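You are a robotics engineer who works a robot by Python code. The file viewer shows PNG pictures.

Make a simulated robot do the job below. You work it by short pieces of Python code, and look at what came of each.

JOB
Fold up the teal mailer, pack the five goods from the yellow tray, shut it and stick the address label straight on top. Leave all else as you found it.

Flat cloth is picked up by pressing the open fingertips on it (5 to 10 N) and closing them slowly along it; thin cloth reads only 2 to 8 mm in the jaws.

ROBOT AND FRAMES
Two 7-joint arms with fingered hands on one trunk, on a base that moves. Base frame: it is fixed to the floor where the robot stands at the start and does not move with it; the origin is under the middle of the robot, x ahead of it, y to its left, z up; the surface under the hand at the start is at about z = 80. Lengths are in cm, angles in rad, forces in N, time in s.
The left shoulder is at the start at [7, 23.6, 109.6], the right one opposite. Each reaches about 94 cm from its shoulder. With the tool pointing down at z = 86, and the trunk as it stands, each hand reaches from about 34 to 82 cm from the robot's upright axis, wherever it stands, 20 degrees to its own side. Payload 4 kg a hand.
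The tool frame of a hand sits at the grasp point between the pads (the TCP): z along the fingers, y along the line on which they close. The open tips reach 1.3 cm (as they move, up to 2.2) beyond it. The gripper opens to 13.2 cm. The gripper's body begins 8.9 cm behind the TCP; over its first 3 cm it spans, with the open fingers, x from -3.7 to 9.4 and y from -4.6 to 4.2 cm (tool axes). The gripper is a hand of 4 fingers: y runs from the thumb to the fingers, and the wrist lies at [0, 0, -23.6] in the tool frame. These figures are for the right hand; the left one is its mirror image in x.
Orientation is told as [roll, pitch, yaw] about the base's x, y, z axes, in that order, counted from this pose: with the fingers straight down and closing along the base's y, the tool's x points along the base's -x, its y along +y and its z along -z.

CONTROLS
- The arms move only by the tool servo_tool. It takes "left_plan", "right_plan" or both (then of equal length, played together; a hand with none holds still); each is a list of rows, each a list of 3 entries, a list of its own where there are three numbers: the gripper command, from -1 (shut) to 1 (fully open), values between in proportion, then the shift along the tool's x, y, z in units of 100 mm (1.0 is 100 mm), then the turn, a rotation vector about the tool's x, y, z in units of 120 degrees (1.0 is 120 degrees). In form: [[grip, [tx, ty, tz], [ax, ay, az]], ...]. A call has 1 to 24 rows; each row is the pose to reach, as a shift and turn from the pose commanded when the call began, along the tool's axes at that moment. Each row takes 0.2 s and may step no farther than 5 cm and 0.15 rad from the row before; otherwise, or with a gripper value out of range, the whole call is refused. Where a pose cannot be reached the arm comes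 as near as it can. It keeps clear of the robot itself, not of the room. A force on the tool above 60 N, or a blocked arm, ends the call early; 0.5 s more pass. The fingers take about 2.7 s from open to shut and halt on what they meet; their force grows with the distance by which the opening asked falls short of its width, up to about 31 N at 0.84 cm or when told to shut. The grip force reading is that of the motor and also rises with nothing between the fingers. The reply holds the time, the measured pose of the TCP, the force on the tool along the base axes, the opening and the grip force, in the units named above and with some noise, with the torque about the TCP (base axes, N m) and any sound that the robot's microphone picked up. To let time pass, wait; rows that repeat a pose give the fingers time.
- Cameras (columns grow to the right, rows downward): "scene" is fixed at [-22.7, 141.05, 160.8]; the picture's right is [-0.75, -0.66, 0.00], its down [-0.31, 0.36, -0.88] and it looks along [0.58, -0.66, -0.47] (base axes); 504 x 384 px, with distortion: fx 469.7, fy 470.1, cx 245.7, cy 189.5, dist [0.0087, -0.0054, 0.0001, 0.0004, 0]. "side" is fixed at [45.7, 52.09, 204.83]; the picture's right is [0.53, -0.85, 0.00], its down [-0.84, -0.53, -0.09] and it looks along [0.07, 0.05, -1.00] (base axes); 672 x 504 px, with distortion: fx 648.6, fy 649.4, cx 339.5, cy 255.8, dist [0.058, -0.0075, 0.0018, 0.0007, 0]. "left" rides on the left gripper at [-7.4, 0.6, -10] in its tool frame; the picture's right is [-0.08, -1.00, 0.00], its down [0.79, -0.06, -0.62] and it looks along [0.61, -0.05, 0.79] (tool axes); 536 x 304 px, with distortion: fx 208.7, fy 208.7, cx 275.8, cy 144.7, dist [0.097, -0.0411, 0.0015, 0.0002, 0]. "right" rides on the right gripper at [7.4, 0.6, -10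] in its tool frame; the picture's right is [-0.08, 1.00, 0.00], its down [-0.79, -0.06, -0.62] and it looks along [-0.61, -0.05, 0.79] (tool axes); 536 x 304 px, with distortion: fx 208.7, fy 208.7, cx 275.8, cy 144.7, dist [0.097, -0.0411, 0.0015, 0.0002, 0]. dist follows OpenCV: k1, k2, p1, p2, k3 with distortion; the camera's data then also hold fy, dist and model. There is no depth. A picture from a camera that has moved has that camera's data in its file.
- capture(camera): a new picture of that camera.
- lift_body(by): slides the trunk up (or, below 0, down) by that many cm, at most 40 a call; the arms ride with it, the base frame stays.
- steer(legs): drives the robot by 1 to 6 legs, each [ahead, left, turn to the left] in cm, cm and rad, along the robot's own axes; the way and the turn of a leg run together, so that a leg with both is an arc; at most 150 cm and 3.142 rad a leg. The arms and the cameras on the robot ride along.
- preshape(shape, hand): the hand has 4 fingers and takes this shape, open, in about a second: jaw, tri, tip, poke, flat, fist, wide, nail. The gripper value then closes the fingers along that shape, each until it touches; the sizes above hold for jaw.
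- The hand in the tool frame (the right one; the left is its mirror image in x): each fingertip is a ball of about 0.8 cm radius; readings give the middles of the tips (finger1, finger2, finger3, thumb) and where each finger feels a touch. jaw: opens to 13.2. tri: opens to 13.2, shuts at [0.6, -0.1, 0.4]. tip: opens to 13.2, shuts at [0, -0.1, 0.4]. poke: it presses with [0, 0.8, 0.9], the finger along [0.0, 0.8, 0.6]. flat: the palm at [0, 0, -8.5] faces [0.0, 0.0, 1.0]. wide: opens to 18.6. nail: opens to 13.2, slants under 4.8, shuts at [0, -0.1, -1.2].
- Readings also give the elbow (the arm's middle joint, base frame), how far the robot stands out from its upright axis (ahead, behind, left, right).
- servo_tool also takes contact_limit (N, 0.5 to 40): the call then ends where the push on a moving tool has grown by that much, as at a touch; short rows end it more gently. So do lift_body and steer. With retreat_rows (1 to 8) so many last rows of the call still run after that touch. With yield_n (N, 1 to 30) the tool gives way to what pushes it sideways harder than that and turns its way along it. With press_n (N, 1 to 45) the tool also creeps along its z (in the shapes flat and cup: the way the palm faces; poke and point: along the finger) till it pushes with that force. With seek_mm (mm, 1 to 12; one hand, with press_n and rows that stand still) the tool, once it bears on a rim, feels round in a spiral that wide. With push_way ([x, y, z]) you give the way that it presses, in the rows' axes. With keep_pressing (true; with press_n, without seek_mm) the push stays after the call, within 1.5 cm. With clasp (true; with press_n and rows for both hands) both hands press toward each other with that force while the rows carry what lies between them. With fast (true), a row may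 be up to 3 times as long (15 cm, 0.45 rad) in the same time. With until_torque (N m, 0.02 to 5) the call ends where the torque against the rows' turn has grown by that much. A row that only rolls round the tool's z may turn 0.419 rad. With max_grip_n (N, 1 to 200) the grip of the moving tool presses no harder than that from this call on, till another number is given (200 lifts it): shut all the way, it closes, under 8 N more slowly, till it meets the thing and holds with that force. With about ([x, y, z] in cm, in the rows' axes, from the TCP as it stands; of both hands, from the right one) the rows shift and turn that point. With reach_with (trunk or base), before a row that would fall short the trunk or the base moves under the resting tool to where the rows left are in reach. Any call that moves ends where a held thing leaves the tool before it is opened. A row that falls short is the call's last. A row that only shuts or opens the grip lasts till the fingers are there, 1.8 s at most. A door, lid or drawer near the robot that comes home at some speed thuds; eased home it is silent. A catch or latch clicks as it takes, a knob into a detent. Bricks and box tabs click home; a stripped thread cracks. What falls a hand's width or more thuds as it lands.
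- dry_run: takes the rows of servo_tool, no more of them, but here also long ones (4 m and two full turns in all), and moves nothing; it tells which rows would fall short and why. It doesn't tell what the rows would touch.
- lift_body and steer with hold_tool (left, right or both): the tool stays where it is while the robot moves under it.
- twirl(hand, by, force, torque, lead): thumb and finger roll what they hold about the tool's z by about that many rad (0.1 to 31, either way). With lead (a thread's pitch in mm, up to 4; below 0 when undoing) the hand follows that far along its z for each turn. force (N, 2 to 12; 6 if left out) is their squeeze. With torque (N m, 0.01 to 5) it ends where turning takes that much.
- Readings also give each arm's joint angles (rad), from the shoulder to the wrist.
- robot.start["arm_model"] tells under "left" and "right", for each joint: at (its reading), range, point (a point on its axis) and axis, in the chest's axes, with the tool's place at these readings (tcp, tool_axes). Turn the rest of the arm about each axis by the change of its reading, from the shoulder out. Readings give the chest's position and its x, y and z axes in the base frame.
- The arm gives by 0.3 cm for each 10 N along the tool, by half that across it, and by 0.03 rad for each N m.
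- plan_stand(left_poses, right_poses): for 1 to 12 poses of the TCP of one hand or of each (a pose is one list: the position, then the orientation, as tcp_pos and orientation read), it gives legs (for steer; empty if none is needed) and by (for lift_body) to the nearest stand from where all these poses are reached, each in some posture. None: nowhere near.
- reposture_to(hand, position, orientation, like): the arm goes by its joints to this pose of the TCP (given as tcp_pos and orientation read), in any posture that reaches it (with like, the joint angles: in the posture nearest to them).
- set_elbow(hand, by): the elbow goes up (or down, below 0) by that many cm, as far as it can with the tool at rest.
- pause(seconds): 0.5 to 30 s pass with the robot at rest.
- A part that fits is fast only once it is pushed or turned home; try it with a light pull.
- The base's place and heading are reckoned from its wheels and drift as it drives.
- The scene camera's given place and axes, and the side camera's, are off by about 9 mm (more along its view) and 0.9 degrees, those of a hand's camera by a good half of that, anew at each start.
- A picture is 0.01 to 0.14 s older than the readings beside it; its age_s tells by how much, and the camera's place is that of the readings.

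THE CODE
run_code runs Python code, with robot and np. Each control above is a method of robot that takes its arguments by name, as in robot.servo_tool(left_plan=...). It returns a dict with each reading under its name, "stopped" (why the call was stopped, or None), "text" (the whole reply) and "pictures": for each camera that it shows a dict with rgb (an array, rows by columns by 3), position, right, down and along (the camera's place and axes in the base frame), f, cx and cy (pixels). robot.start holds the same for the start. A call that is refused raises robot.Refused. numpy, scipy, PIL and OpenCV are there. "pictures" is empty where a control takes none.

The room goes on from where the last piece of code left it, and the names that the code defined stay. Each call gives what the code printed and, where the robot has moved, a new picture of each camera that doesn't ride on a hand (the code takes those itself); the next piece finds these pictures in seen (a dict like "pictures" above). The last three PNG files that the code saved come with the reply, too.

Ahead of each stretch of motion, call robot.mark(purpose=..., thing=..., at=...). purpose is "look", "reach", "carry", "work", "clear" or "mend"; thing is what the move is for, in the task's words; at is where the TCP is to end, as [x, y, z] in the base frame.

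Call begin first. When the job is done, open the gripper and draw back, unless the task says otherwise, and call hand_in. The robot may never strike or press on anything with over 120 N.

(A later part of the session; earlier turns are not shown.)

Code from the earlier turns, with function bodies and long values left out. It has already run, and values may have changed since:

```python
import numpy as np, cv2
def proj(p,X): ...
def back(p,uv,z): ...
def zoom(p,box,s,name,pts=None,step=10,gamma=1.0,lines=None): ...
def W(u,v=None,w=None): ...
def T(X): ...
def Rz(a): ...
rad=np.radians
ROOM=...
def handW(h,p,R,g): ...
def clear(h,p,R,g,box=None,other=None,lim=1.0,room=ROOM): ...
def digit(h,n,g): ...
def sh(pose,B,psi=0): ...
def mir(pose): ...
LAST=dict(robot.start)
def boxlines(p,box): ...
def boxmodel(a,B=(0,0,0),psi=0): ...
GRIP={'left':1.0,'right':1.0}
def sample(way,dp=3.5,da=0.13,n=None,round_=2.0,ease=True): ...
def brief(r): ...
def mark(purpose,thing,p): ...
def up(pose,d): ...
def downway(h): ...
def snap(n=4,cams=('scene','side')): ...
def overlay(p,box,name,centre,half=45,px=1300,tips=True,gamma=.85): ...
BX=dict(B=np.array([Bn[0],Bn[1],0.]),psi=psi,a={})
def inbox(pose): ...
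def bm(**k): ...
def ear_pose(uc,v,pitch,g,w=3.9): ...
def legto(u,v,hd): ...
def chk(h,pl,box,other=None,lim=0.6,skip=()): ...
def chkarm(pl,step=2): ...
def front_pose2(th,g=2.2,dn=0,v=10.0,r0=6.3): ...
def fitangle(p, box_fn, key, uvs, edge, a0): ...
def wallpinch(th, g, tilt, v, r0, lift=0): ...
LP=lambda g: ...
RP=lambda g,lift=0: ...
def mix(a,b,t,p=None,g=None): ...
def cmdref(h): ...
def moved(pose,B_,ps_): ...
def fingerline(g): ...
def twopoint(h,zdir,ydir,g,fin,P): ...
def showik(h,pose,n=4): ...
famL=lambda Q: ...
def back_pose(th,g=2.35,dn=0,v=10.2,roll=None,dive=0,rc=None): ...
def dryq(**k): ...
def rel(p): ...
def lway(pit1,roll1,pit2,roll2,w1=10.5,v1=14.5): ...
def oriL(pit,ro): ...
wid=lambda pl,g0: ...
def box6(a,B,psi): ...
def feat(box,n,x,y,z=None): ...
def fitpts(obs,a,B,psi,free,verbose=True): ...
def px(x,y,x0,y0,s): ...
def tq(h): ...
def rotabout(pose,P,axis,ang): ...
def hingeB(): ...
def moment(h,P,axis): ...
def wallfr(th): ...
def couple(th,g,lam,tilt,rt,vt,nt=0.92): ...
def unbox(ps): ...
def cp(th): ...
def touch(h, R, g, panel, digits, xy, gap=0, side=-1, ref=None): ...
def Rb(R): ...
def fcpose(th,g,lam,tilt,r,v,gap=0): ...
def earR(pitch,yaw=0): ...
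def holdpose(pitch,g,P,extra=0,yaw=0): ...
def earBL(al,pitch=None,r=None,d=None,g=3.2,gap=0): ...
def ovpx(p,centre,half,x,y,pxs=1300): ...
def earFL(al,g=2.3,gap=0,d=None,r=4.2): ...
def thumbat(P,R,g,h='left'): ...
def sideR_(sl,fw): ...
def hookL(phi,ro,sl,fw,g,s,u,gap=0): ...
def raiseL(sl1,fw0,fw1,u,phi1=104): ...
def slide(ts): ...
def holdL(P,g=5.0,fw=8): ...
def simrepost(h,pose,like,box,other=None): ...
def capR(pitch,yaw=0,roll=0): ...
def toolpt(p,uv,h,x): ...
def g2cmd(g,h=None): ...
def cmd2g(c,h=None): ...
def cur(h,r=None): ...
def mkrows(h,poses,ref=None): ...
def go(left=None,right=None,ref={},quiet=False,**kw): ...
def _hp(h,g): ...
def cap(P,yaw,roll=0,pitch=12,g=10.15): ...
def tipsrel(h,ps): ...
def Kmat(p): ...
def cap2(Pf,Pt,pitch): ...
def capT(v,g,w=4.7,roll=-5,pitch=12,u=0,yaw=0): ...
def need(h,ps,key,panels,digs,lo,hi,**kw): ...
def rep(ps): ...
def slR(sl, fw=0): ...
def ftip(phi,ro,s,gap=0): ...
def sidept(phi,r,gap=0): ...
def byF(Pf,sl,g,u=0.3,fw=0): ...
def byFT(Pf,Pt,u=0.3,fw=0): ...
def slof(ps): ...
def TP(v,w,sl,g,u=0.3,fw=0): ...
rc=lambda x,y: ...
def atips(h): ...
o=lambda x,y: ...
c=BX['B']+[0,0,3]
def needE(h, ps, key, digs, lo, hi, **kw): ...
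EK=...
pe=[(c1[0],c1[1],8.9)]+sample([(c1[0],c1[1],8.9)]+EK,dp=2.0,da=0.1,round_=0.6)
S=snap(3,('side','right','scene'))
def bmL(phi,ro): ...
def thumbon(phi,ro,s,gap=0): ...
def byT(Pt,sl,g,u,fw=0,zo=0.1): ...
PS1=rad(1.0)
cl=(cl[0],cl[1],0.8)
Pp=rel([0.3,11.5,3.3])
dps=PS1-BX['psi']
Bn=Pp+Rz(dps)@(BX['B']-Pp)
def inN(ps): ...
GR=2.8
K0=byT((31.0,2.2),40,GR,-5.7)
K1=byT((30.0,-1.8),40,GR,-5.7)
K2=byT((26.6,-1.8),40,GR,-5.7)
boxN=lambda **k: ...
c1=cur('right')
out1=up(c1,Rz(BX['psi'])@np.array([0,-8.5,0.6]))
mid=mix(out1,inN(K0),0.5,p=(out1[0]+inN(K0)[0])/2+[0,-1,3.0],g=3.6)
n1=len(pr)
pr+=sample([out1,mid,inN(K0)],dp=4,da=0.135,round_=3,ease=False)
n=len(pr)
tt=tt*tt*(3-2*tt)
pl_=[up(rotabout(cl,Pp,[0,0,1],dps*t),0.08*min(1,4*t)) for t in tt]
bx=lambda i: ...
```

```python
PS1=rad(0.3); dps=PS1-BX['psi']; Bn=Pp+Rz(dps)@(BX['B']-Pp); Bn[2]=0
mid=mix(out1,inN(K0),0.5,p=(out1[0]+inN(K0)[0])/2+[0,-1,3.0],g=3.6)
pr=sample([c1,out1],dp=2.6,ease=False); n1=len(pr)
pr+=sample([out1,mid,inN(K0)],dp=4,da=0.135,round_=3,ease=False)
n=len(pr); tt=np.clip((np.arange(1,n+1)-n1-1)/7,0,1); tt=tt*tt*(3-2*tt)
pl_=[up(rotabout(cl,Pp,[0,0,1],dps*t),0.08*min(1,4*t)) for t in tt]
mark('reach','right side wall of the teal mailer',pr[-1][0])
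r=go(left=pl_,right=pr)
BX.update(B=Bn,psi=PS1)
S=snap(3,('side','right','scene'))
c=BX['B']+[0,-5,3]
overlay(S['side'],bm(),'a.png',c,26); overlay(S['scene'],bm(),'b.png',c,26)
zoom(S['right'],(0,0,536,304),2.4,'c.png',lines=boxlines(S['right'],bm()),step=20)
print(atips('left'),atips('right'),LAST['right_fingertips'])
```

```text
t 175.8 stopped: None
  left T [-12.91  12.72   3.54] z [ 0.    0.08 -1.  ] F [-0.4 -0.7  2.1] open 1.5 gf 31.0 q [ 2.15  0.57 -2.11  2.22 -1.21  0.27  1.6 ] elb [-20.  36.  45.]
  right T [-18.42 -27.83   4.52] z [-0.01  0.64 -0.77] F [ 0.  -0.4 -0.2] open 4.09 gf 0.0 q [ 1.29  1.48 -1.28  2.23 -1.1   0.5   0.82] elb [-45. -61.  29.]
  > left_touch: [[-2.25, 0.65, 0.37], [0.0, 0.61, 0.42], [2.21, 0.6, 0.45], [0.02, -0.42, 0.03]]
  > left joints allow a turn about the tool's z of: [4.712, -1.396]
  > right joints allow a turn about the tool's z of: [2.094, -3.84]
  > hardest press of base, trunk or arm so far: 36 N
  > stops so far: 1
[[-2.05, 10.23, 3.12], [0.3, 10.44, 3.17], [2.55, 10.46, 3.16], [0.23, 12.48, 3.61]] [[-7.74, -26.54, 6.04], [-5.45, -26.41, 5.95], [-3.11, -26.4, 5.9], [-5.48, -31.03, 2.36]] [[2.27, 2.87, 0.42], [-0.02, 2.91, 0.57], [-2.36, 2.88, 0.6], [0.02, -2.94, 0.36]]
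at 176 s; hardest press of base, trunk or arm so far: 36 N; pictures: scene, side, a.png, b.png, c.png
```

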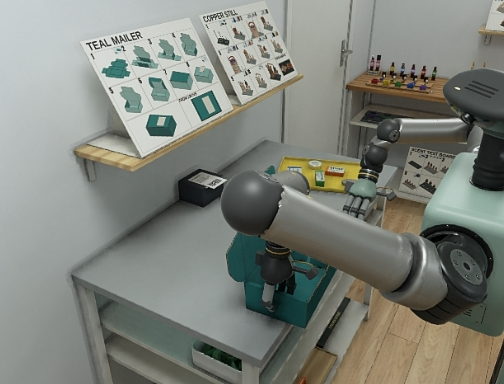

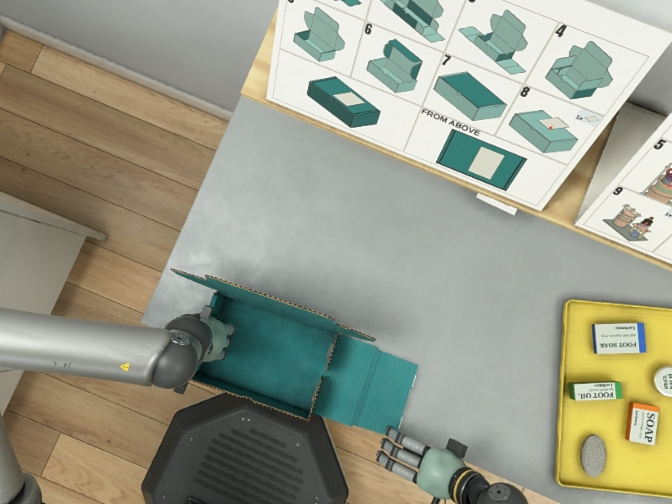

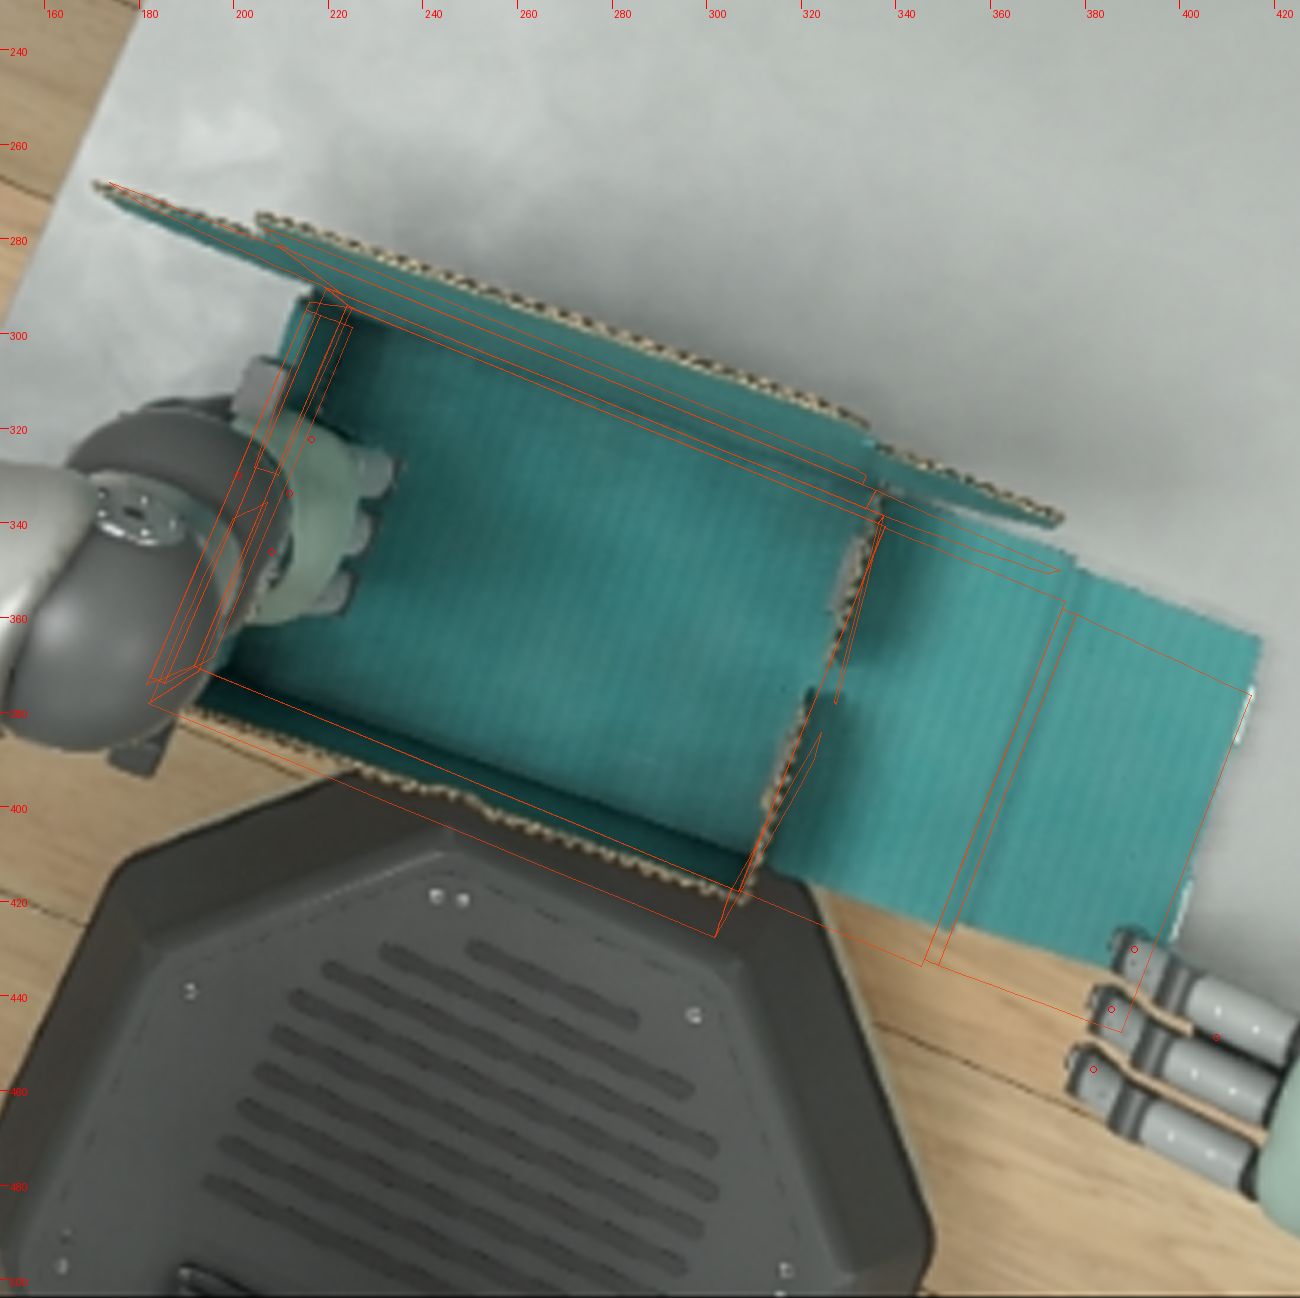

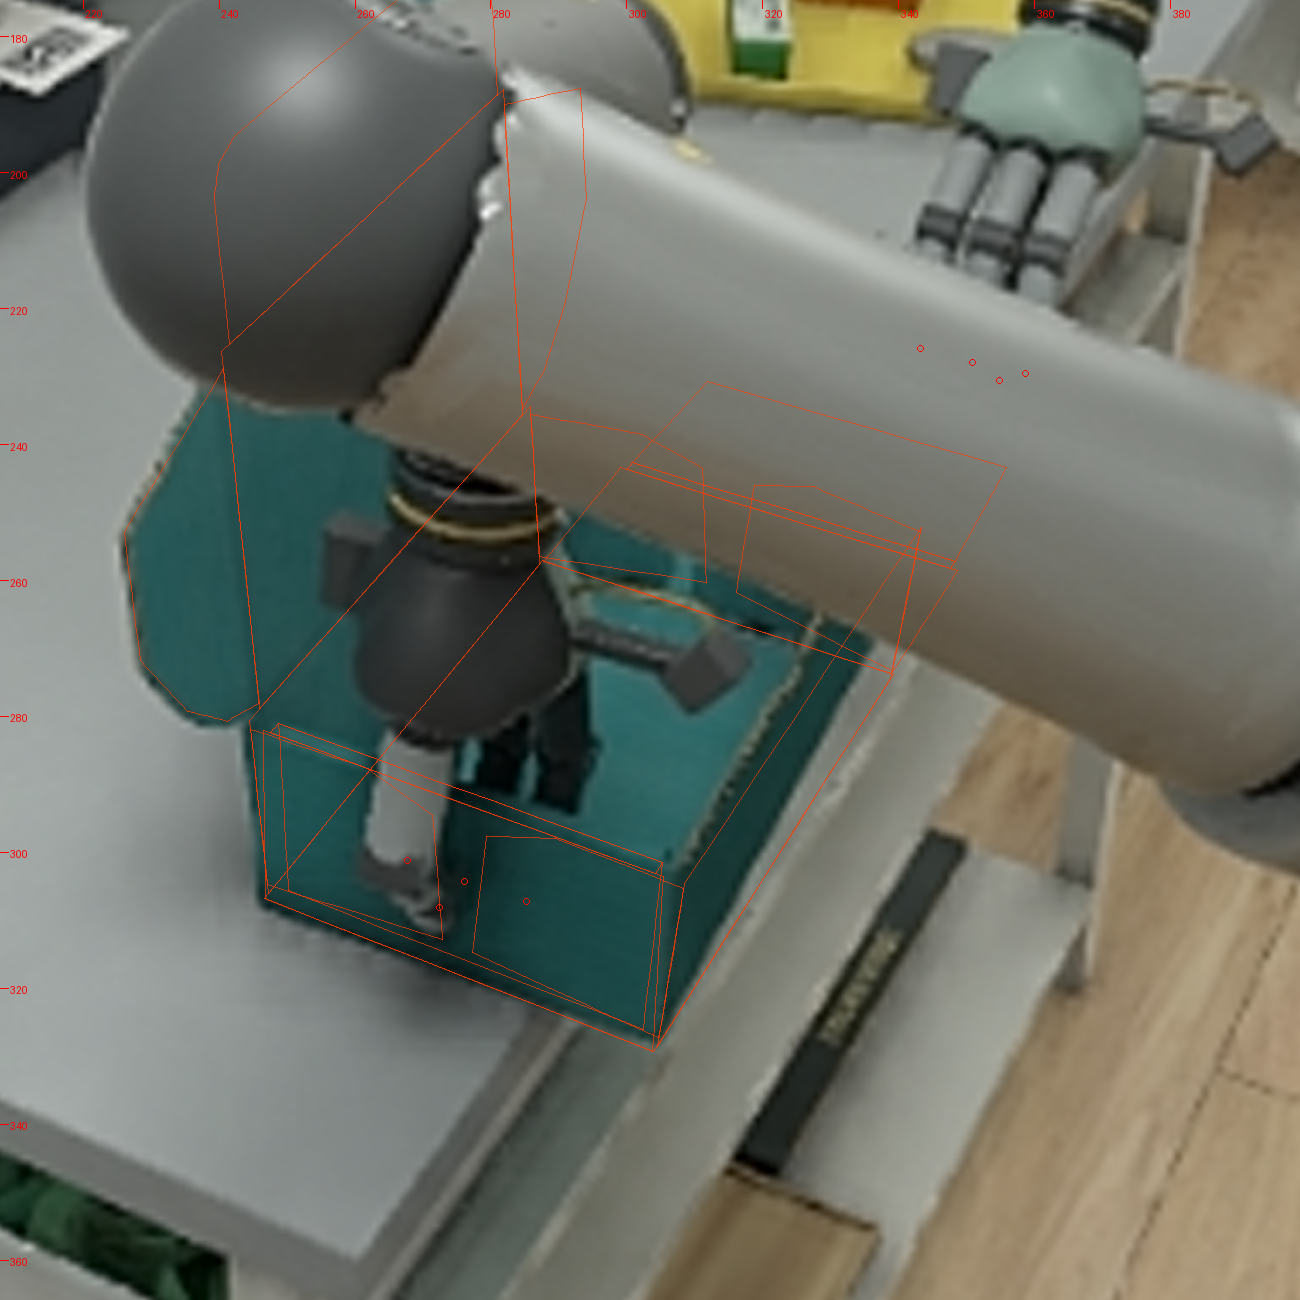

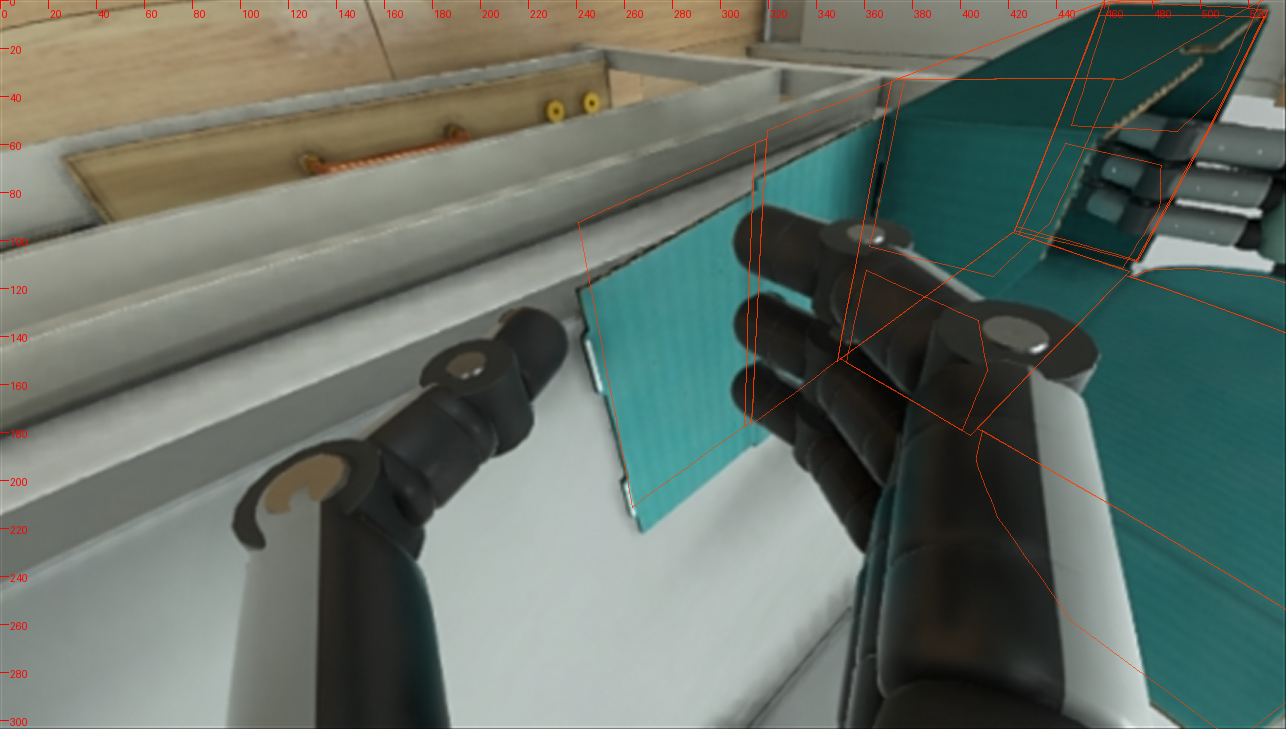

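```python
cl=cur('left'); cl=(cl[0],cl[1],0.8); dp2=rad(-3.4)
t1=[rotabout(cl,Pp,[0,0,1],dp2*t) for t in (0.3,0.7,1,1)]
BX.update(B=Bn+[0,0.25,0],psi=rad(0.0))
HL=inbox(byF((5.2,1.02+0.25),-5,4.2,u=1.4))
e=t1[-1]
t2=[mix(e,HL,t,g=g) for t,g in ((0,1.4),(0.03,1.9),(0.15,2.4),(0.33,2.9),(0.52,3.4),(0.72,3.9),(0.9,4.2),(1,4.2))]
BX['a'].update(earBR=86,earFR=86)
chk('left',t2[2:],bm(),None,lim=1.2)
mark('work','teal mailer (turn it and hold its floor)',HL[0])
r=go(left=t1+t2,quiet=True)
c1=cur('left')
r=go(left=[c1]*3,press_n=18,keep_pressing=True,push_way=downway('left'))
S=snap(3,('side','right','left'))
c=BX['B']+[0,-5,3]
overlay(S['side'],bm(),'a.png',c,26)
zoom(S['left'],(0,0,536,304),2.4,'b.png',lines=boxlines(S['left'],bm()),step=20)
zoom(S['right'],(0,0,536,304),2.4,'c.png',lines=boxlines(S['right'],bm()),step=20)
print(atips('left'),atips('right'))
```

```text
left 6 rows; near: [(0.5, 5, 'fcT', 'floor'), (0.5, 5, 'fmT', 'floor'), (0.5, 5, 'foT', 'floor'), (0.7, 5, 'fcT', 'table'), (0.7, 5, 'fmT', 'table'), (0.7, 5, 'foT', 'table'), (0.9, 0, 'thT', 'sideL'), (0.9, 5, 'th', 'sideL'), (0.9, 5, 'th', 'spineL'), (1.1, 5, 'fc', 'floor')]
t 180.5 stopped: None
  left T [-11.58  10.73   1.96] z [ 0.    0.07 -1.  ] F [-1.4  2.2 18.6] open 6.58 gf 0.1 q [ 2.09  0.52 -2.1   2.15 -1.19  0.24  1.58] elb [-19.  34.  44.]
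  right T [-18.63 -27.65   4.54] z [-0.    0.64 -0.77] F [-0.9  0.6  0.1] open 3.94 gf 0.1 q [ 1.29  1.47 -1.28  2.23 -1.1   0.5   0.82] elb [-45. -61.  29.]
  > left_mean force: [-0.98, 0.41, 13.73]
  > left_touch: [[-2.4, 4.21, 1.37], [-0.11, 4.11, 1.43], [2.25, 4.25, 1.38], -]
  > right_mean force: [-0.18, 0.06, 0.12]
  > left joints allow a turn about the tool's z of: [4.712, -1.396]
  > hardest press of base, trunk or arm so far: 36 N
  > stops so far: 1
[[-0.83, 5.17, 1.21], [1.45, 5.28, 1.16], [3.85, 5.22, 1.16], [1.54, 13.58, 1.95]] [[-7.86, -26.61, 6.04], [-5.59, -26.53, 5.86], [-3.27, -26.56, 5.88], [-5.52, -31.12, 2.37]]
at 181 s; hardest press of base, trunk or arm so far: 36 N; pictures: scene, side, a.png, b.png, c.png
```

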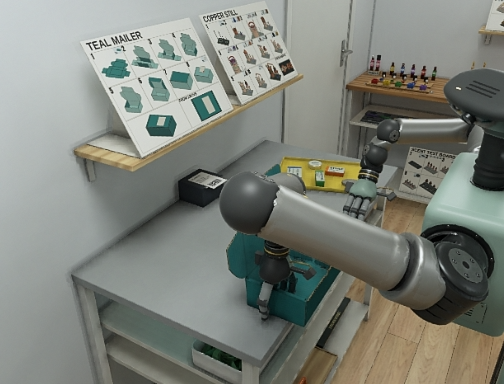

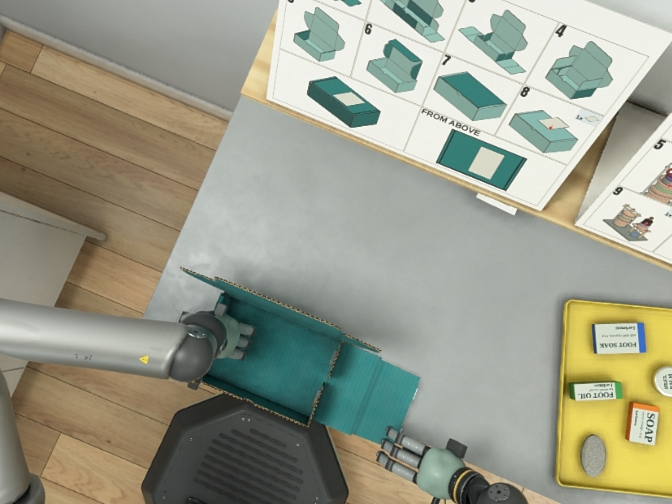

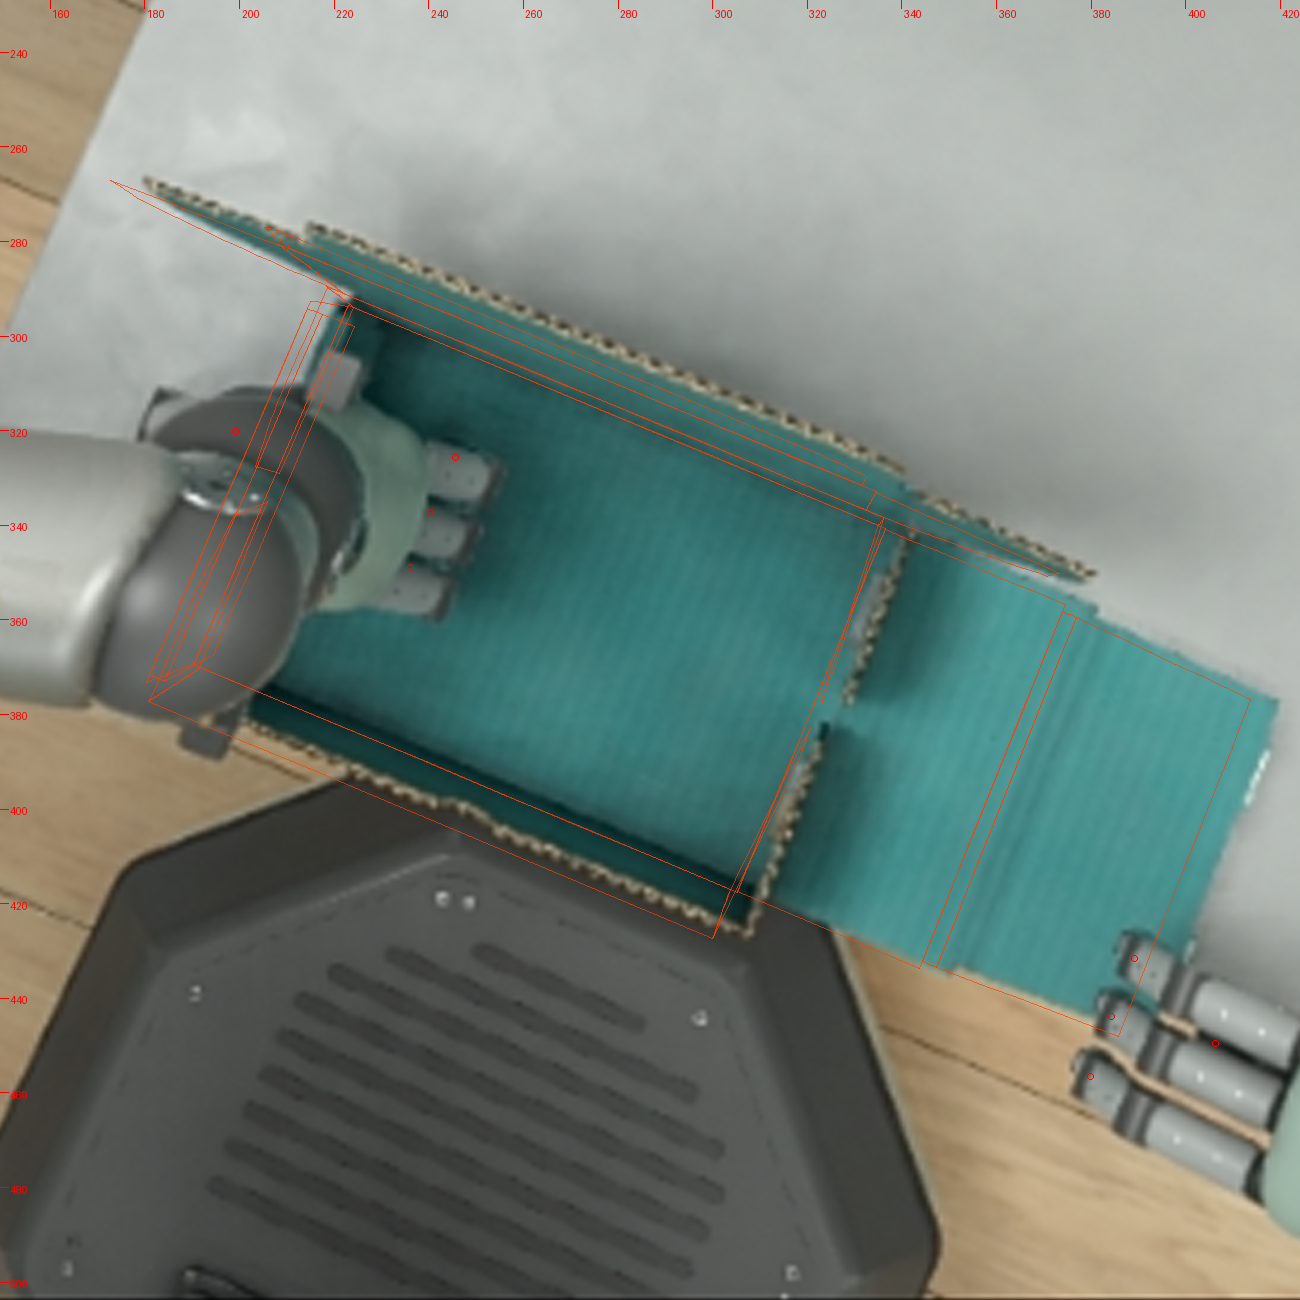

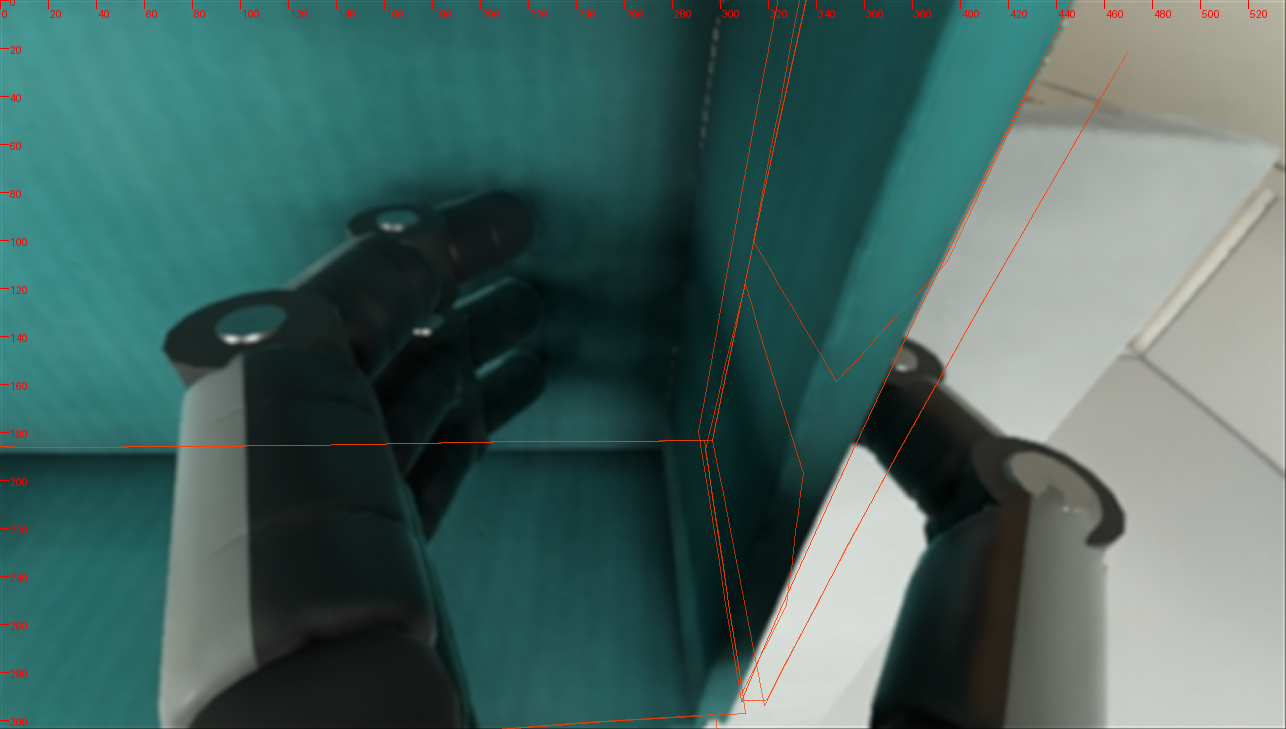

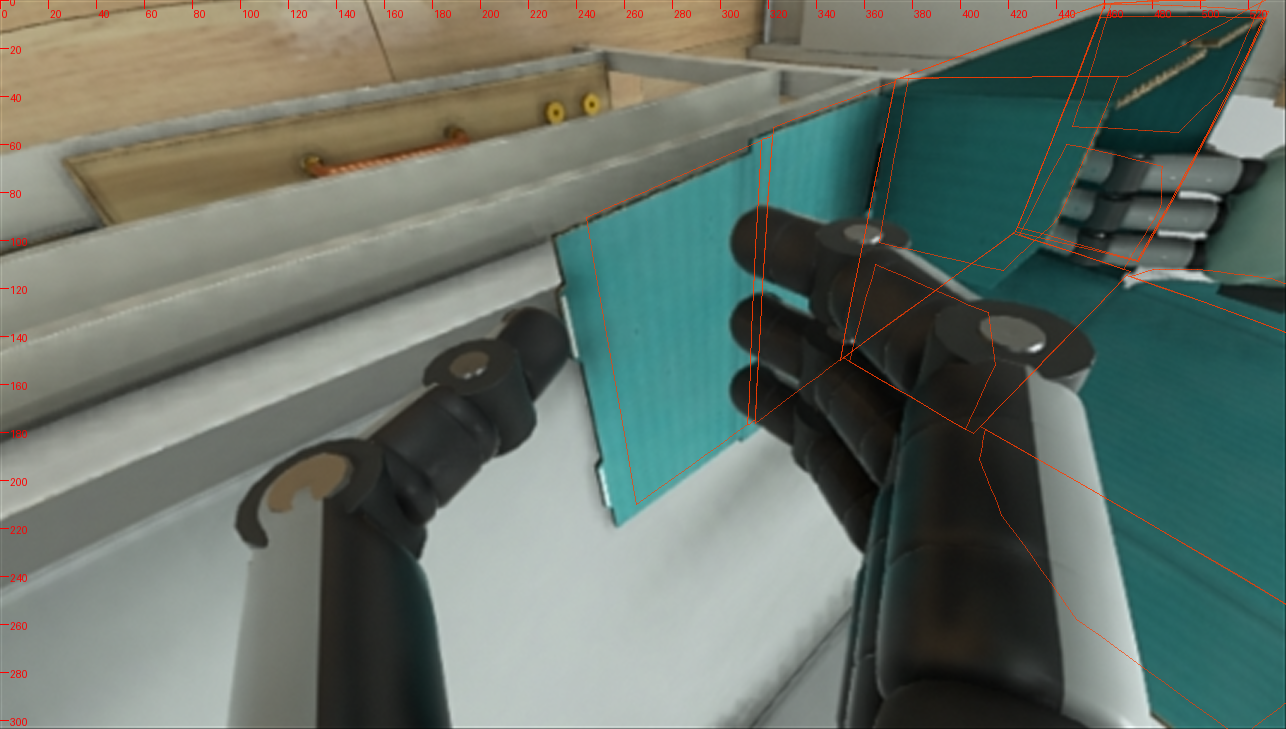

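```python
o=lambda x,y: ovpx(S['side'],c,26,x,y)
obs=[(S['side'],('innerR',7.07,-27.88),o(1279,702)),(S['side'],('sideR',7.7,-19.62),o(1098,607)),(S['side'],('sideR',-7.7,-19.62),o(948,974)),(S['side'],('innerR',4.06,-28.1),o(1257,778)),
 (S['side'],('front',-15.38,-11.48,0.11),o(750,934)),(S['side'],('dustL',27.3,17.56,.11),o(143,179)),(S['side'],('dustR',27.3,-17.56,.11),o(1097,574)),
 (S['side'],('earBR',13.68,-18.7,.11),o(847,704)),(S['side'],('earFR',-13.68,-18.7,.11),o(824,735)),
 (S['right'],('innerR',-7.07,-27.88),rc(554,236)),(S['right'],('innerR',7.07,-27.88),rc(616,526)),(S['right'],('sideR',-7.7,-19.62),rc(753,141)),(S['right'],('floor',-7.75,-11.78),rc(879,95))]
a_,B_,ps_=fitpts(obs,BX['a'],BX['B'],BX['psi'],('u','v','psi','front','back','earBR','earFR'))
BX.update(B=B_,psi=ps_); BX['a'].update(a_)
# the table's edge in the right camera
for xy in ((300,372),(540,290)): print(T(back(S['right'],rc(*xy),80)).round(2))
print(atips('left'),atips('right'))
```

```text
{'u': -12.82, 'v': 0.27, 'psi': -0.13, 'front': 89.92, 'back': 84.45, 'earBR': 88.55, 'earFR': 91.14}
[[0.5, 0.9], [-0.5, 0.8], [0.3, 0.3], [0.3, 0.3], [0.1, -1.0], [1.4, 0.2], [0.0, 0.3], [0.0, -0.1], [-0.3, 1.1], [0.6, 0.9], [0.5, -0.4], [-0.0, 0.8], [0.9, -0.9]]
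[[-18.96 -34.41   0.  ]]
[[-18.48 -28.35   0.  ]]
[[-1.13, 6.36, 1.21], [1.15, 6.47, 1.16], [3.55, 6.41, 1.16], [1.22, 14.78, 1.95]] [[-8.08, -25.44, 6.04], [-5.81, -25.35, 5.86], [-3.49, -25.38, 5.88], [-5.74, -29.95, 2.37]]
at 181 s; hardest press of base, trunk or arm so far: 36 N; pictures: none, as the robot has not moved
```

```python
for xy in ((20,583),(200,492),(380,405)): print(T(back(S['right'],rc(*xy),80)).round(2))
def inR(ps): return inbox(mir(ps))
UH=-5.75
K1=byT((30.0,-1.8),40,GR,UH); K2=byT((26.6,-1.8),40,GR,UH)
rz=[]
for ph,ro,s,sl,u in ((0,0,6.3,40,UH),(12,10,6.1,41,UH),(25,12,5.8,45,-5.2),(40,12,5.5,54,-3.8),(55,12,5.2,65,-2.2),(70,12,4.8,77,-0.7),(82,11,4.4,86,0.2),(88,10,4.1,88,0.3)):
    rz.append((byT(ftip(ph,ro,s),sl,GR,u),ph,ro))
for k,ph,ro in [(K1,0,0),(K2,0,0)]+rz:
    q=inR(k); b=bm(sideR=ph,rollR=ro)
    print(ph,ro,tipsrel('right',q)['fm'],tipsrel('right',q)['th'],[c_ for c_ in clear('right',*q,b,handW('left',*cur('left')),1.2) if c_[1][:2] not in('fc',)][:6])
pr=sample([cur('right'),inR(K1),inR(K2)]+[inR(x[0]) for x in rz],dp=2.2,da=0.11,round_=0.8)
print(len(pr),dryq(right=pr))
```

```text
[[-17.07 -40.23   0.  ]]
[[-17.14 -37.16   0.  ]]
[[-17.19 -33.38   0.  ]]
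0 0 [-5.7, -25.5, 2.0] [-5.7, -30.0, -1.7] [(0.9, 'fmT', 'innerR'), (0.9, 'foT', 'innerR'), (1.2, 'foT', 'table')]
0 0 [-5.8, -22.1, 2.0] [-5.8, -26.6, -1.7] [(0.4, 'th', 'innerR'), (0.9, 'fmT', 'innerR'), (0.9, 'foT', 'innerR'), (0.9, 'thT', 'innerR'), (1.2, 'foT', 'table')]
0 0 [-5.7, -22.0, 3.0] [-5.7, -26.5, -0.7] [(-0.5, 'th', 'innerR'), (-0.1, 'thT', 'innerR')]
12 10 [-5.8, -21.6, 7.2] [-5.8, -26.0, 3.5] [(-0.1, 'thT', 'innerR'), (-0.0, 'th', 'innerR')]
25 12 [-5.2, -20.4, 10.6] [-5.2, -24.6, 6.6] [(-0.1, 'thT', 'innerR'), (0.2, 'th', 'innerR')]
40 12 [-3.8, -18.8, 14.1] [-3.8, -22.3, 9.5] [(-0.1, 'thT', 'innerR'), (0.4, 'th', 'innerR')]
55 12 [-2.2, -16.9, 16.8] [-2.2, -19.4, 11.6] [(-0.0, 'thT', 'innerR'), (0.6, 'th', 'innerR')]
70 12 [-0.7, -14.8, 18.4] [-0.7, -16.2, 12.8] [(-0.0, 'thT', 'innerR'), (0.6, 'th', 'innerR')]
82 11 [0.2, -13.1, 18.8] [0.2, -13.6, 13.0] [(0.0, 'thT', 'innerR'), (0.5, 'th', 'innerR')]
88 10 [0.3, -12.1, 18.6] [0.3, -12.4, 12.8] [(0.0, 'thT', 'innerR'), (0.5, 'th', 'innerR')]
16 every row is in reach
at 181 s; hardest press of base, trunk or arm so far: 36 N; pictures: scene, side
```

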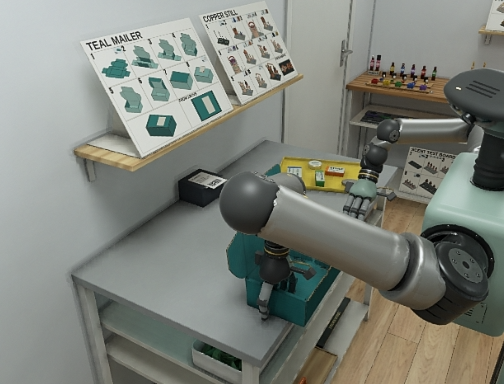

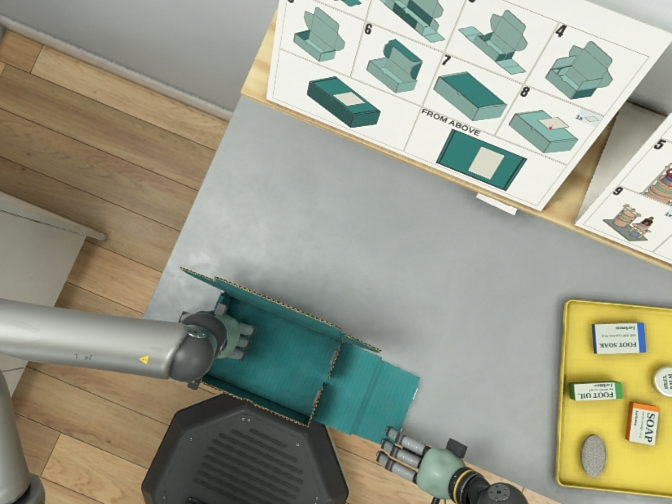

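```python
ls=[]
for u_,w_ in ((-16.35,0),(-17.1,0),(-16.35,-3)):
    uv=proj(S['right'],W(np.c_[np.full(30,u_),np.linspace(-45,-15,30),np.full(30,w_)])); ls+=[[a,b] for a,b in zip(uv[:-1],uv[1:])]
zoom(S['right'],(0,60,300,290),4.2,'c.png',lines=ls,step=20)
ls=[]
for u_,w_ in ((-16.35,0),):
    uv=proj(S['side'],W(np.c_[np.full(30,u_),np.linspace(-70,25,30),np.full(30,w_)])); ls+=[[a,b] for a,b in zip(uv[:-1],uv[1:])]
zoom(S['side'],(300,380,560,504),5,'a.png',lines=ls,step=20)
```

```text
at 181 s; hardest press of base, trunk or arm so far: 36 N; pictures: c.png, a.png
```

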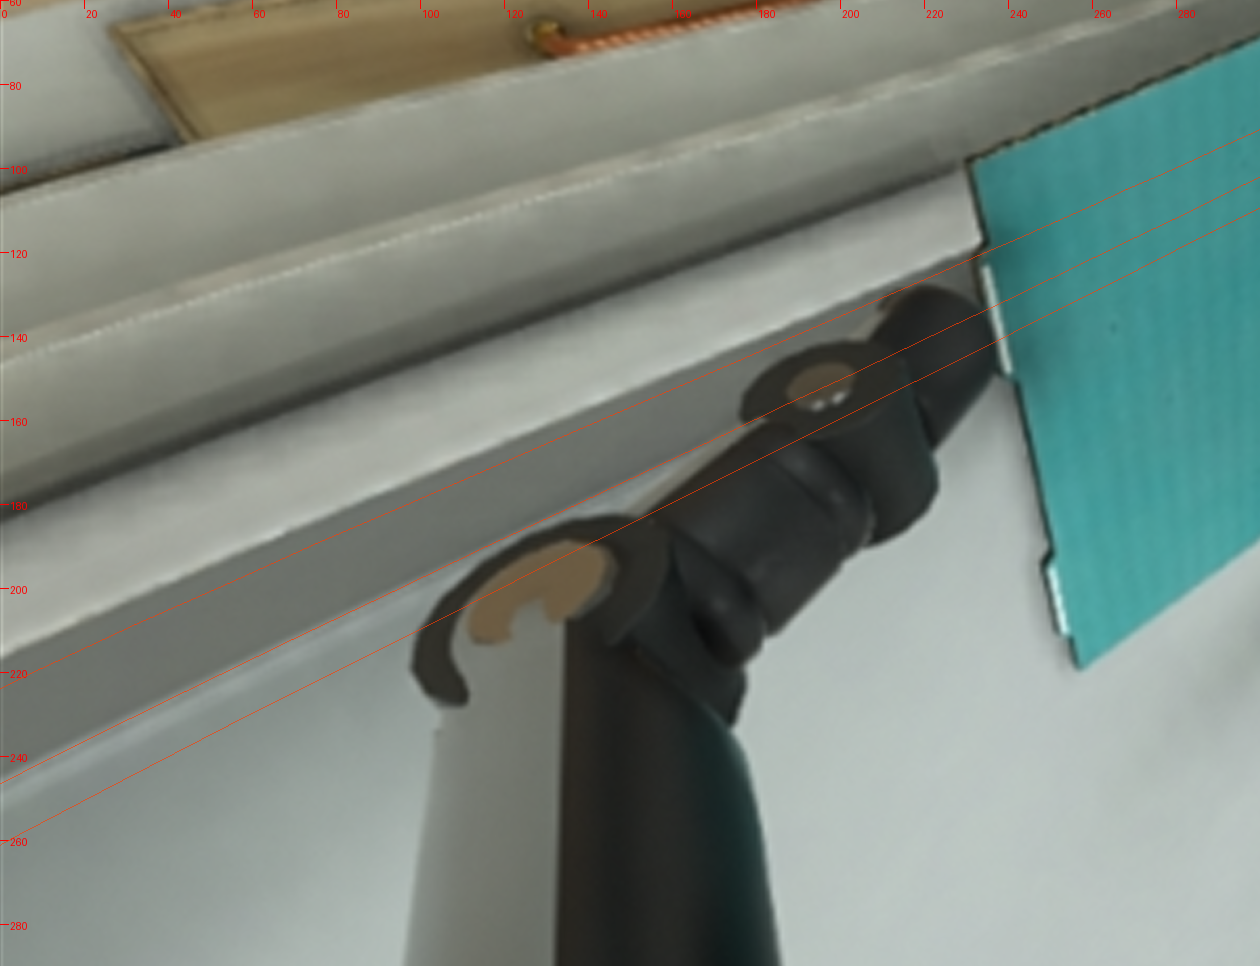

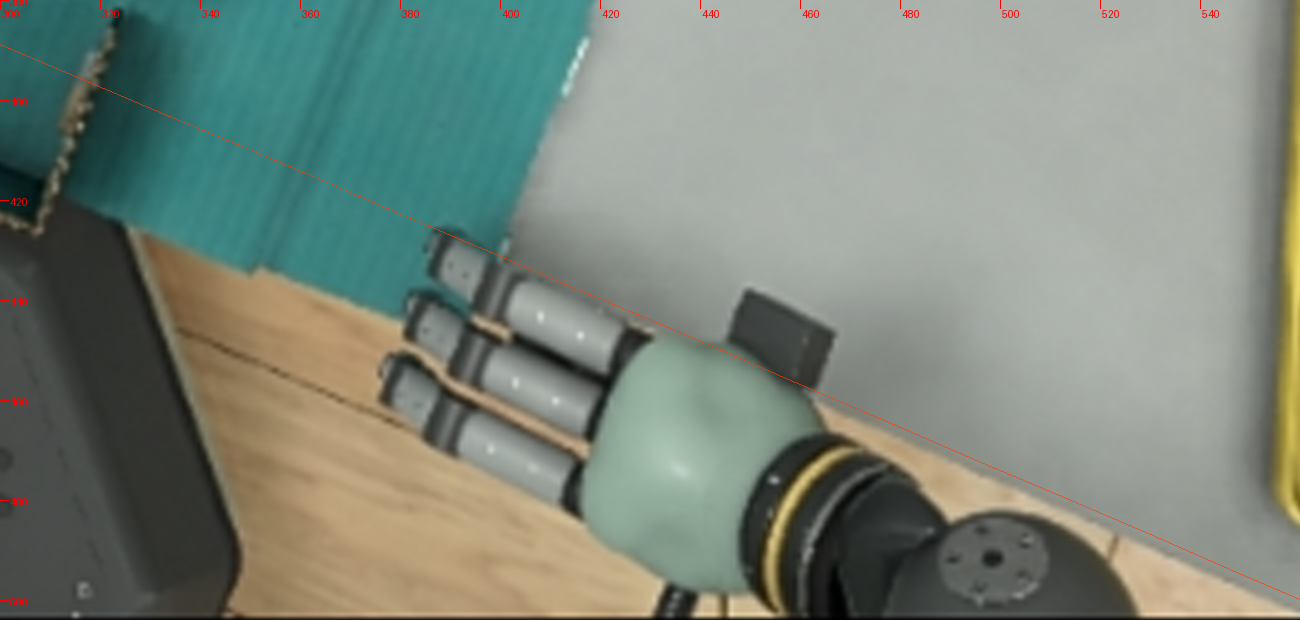

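```python
ROOM['table']=((-17.05,-86,-3),(43.5,25.7,0))
UH=-6.0
K1=byT((30.2,-1.9),40,GR,UH); K2=byT((26.5,-1.8),40,GR,UH)
rz=[]
for ph,ro,s,sl,u in ((0,0,6.2,40,UH),(12,10,6.1,41,-5.7),(25,12,5.8,45,-5.0),(40,12,5.5,54,-3.7),(55,12,5.2,65,-2.2),(70,12,4.8,77,-0.7),(82,11,4.4,86,0.2),(88,10,4.1,88,0.3)):
    rz.append((byT(ftip(ph,ro,s),sl,GR,u),ph,ro))
c1=cur('right')
pa=sample([c1,inR(K1)],dp=2.2,ease=False)+sample([inR(K1),inR(K2)],dp=2.0,ease=False)
pb=sample([inR(K2)]+[inR(x[0]) for x in rz],dp=2.0,da=0.1,round_=0.6)
chk('right',pa,bm(),None,lim=1.2); print(len(pa),len(pb))
mark('work','right side wall of the teal mailer',pb[-1][0])
r=go(right=pa+pb)
BX['a'].update(sideR=88,rollR=10,earBR=90,earFR=91)
S=snap(3,('side','right','scene'))
c=BX['B']+[0,-3,5]
overlay(S['side'],bm(),'a.png',c,22)
zoom(S['right'],(0,0,536,304),2.4,'c.png',lines=boxlines(S['right'],bm()),step=20)
print(atips('left'),atips('right'))
```

```text
right 4 rows; near: [(0.4, 3, 'th', 'innerR'), (0.8, 1, 'fmT', 'innerR'), (0.8, 1, 'foT', 'innerR'), (0.8, 1, 'th', 'table'), (0.9, 0, 'thT', 'table'), (0.9, 3, 'thT', 'innerR'), (1.1, 1, 'foT', 'table'), (1.2, 1, 'fcT', 'innerR')]
4 14
t 184.5 stopped: None
  left T [-11.58  10.78   2.01] z [ 0.    0.07 -1.  ] F [-0.7  2.4 17.3] open 6.76 gf 0.0 q [ 2.1   0.52 -2.1   2.15 -1.19  0.25  1.58] elb [-19.  34.  45.]
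  right T [-12.34 -12.44  15.97] z [ 0.    1.   -0.04] F [ 0.6 -1.   0.7] open 3.82 gf 0.0 q [ 1.04  1.27 -1.32  2.11 -0.17  0.76  1.17] elb [-39. -59.  24.]
  > left_touch: [[-2.47, 4.3, 1.41], [-0.04, 4.39, 1.44], [2.23, 4.43, 1.36], -]
  > right_touch: [-, -, -, [-0.17, -3.16, 1.45]]
  > right joints allow a turn about the tool's z of: [1.92, -4.189]
  > hardest press of base, trunk or arm so far: 36 N
  > stops so far: 1
[[-1.07, 6.35, 1.21], [1.21, 6.43, 1.14], [3.49, 6.3, 1.21], [1.23, 14.83, 2.01]] [[-1.8, -12.13, 18.84], [0.47, -11.96, 18.76], [2.79, -12.01, 18.74], [0.48, -12.42, 13.09]]
at 185 s; hardest press of base, trunk or arm so far: 36 N; pictures: scene, side, a.png, c.png
```

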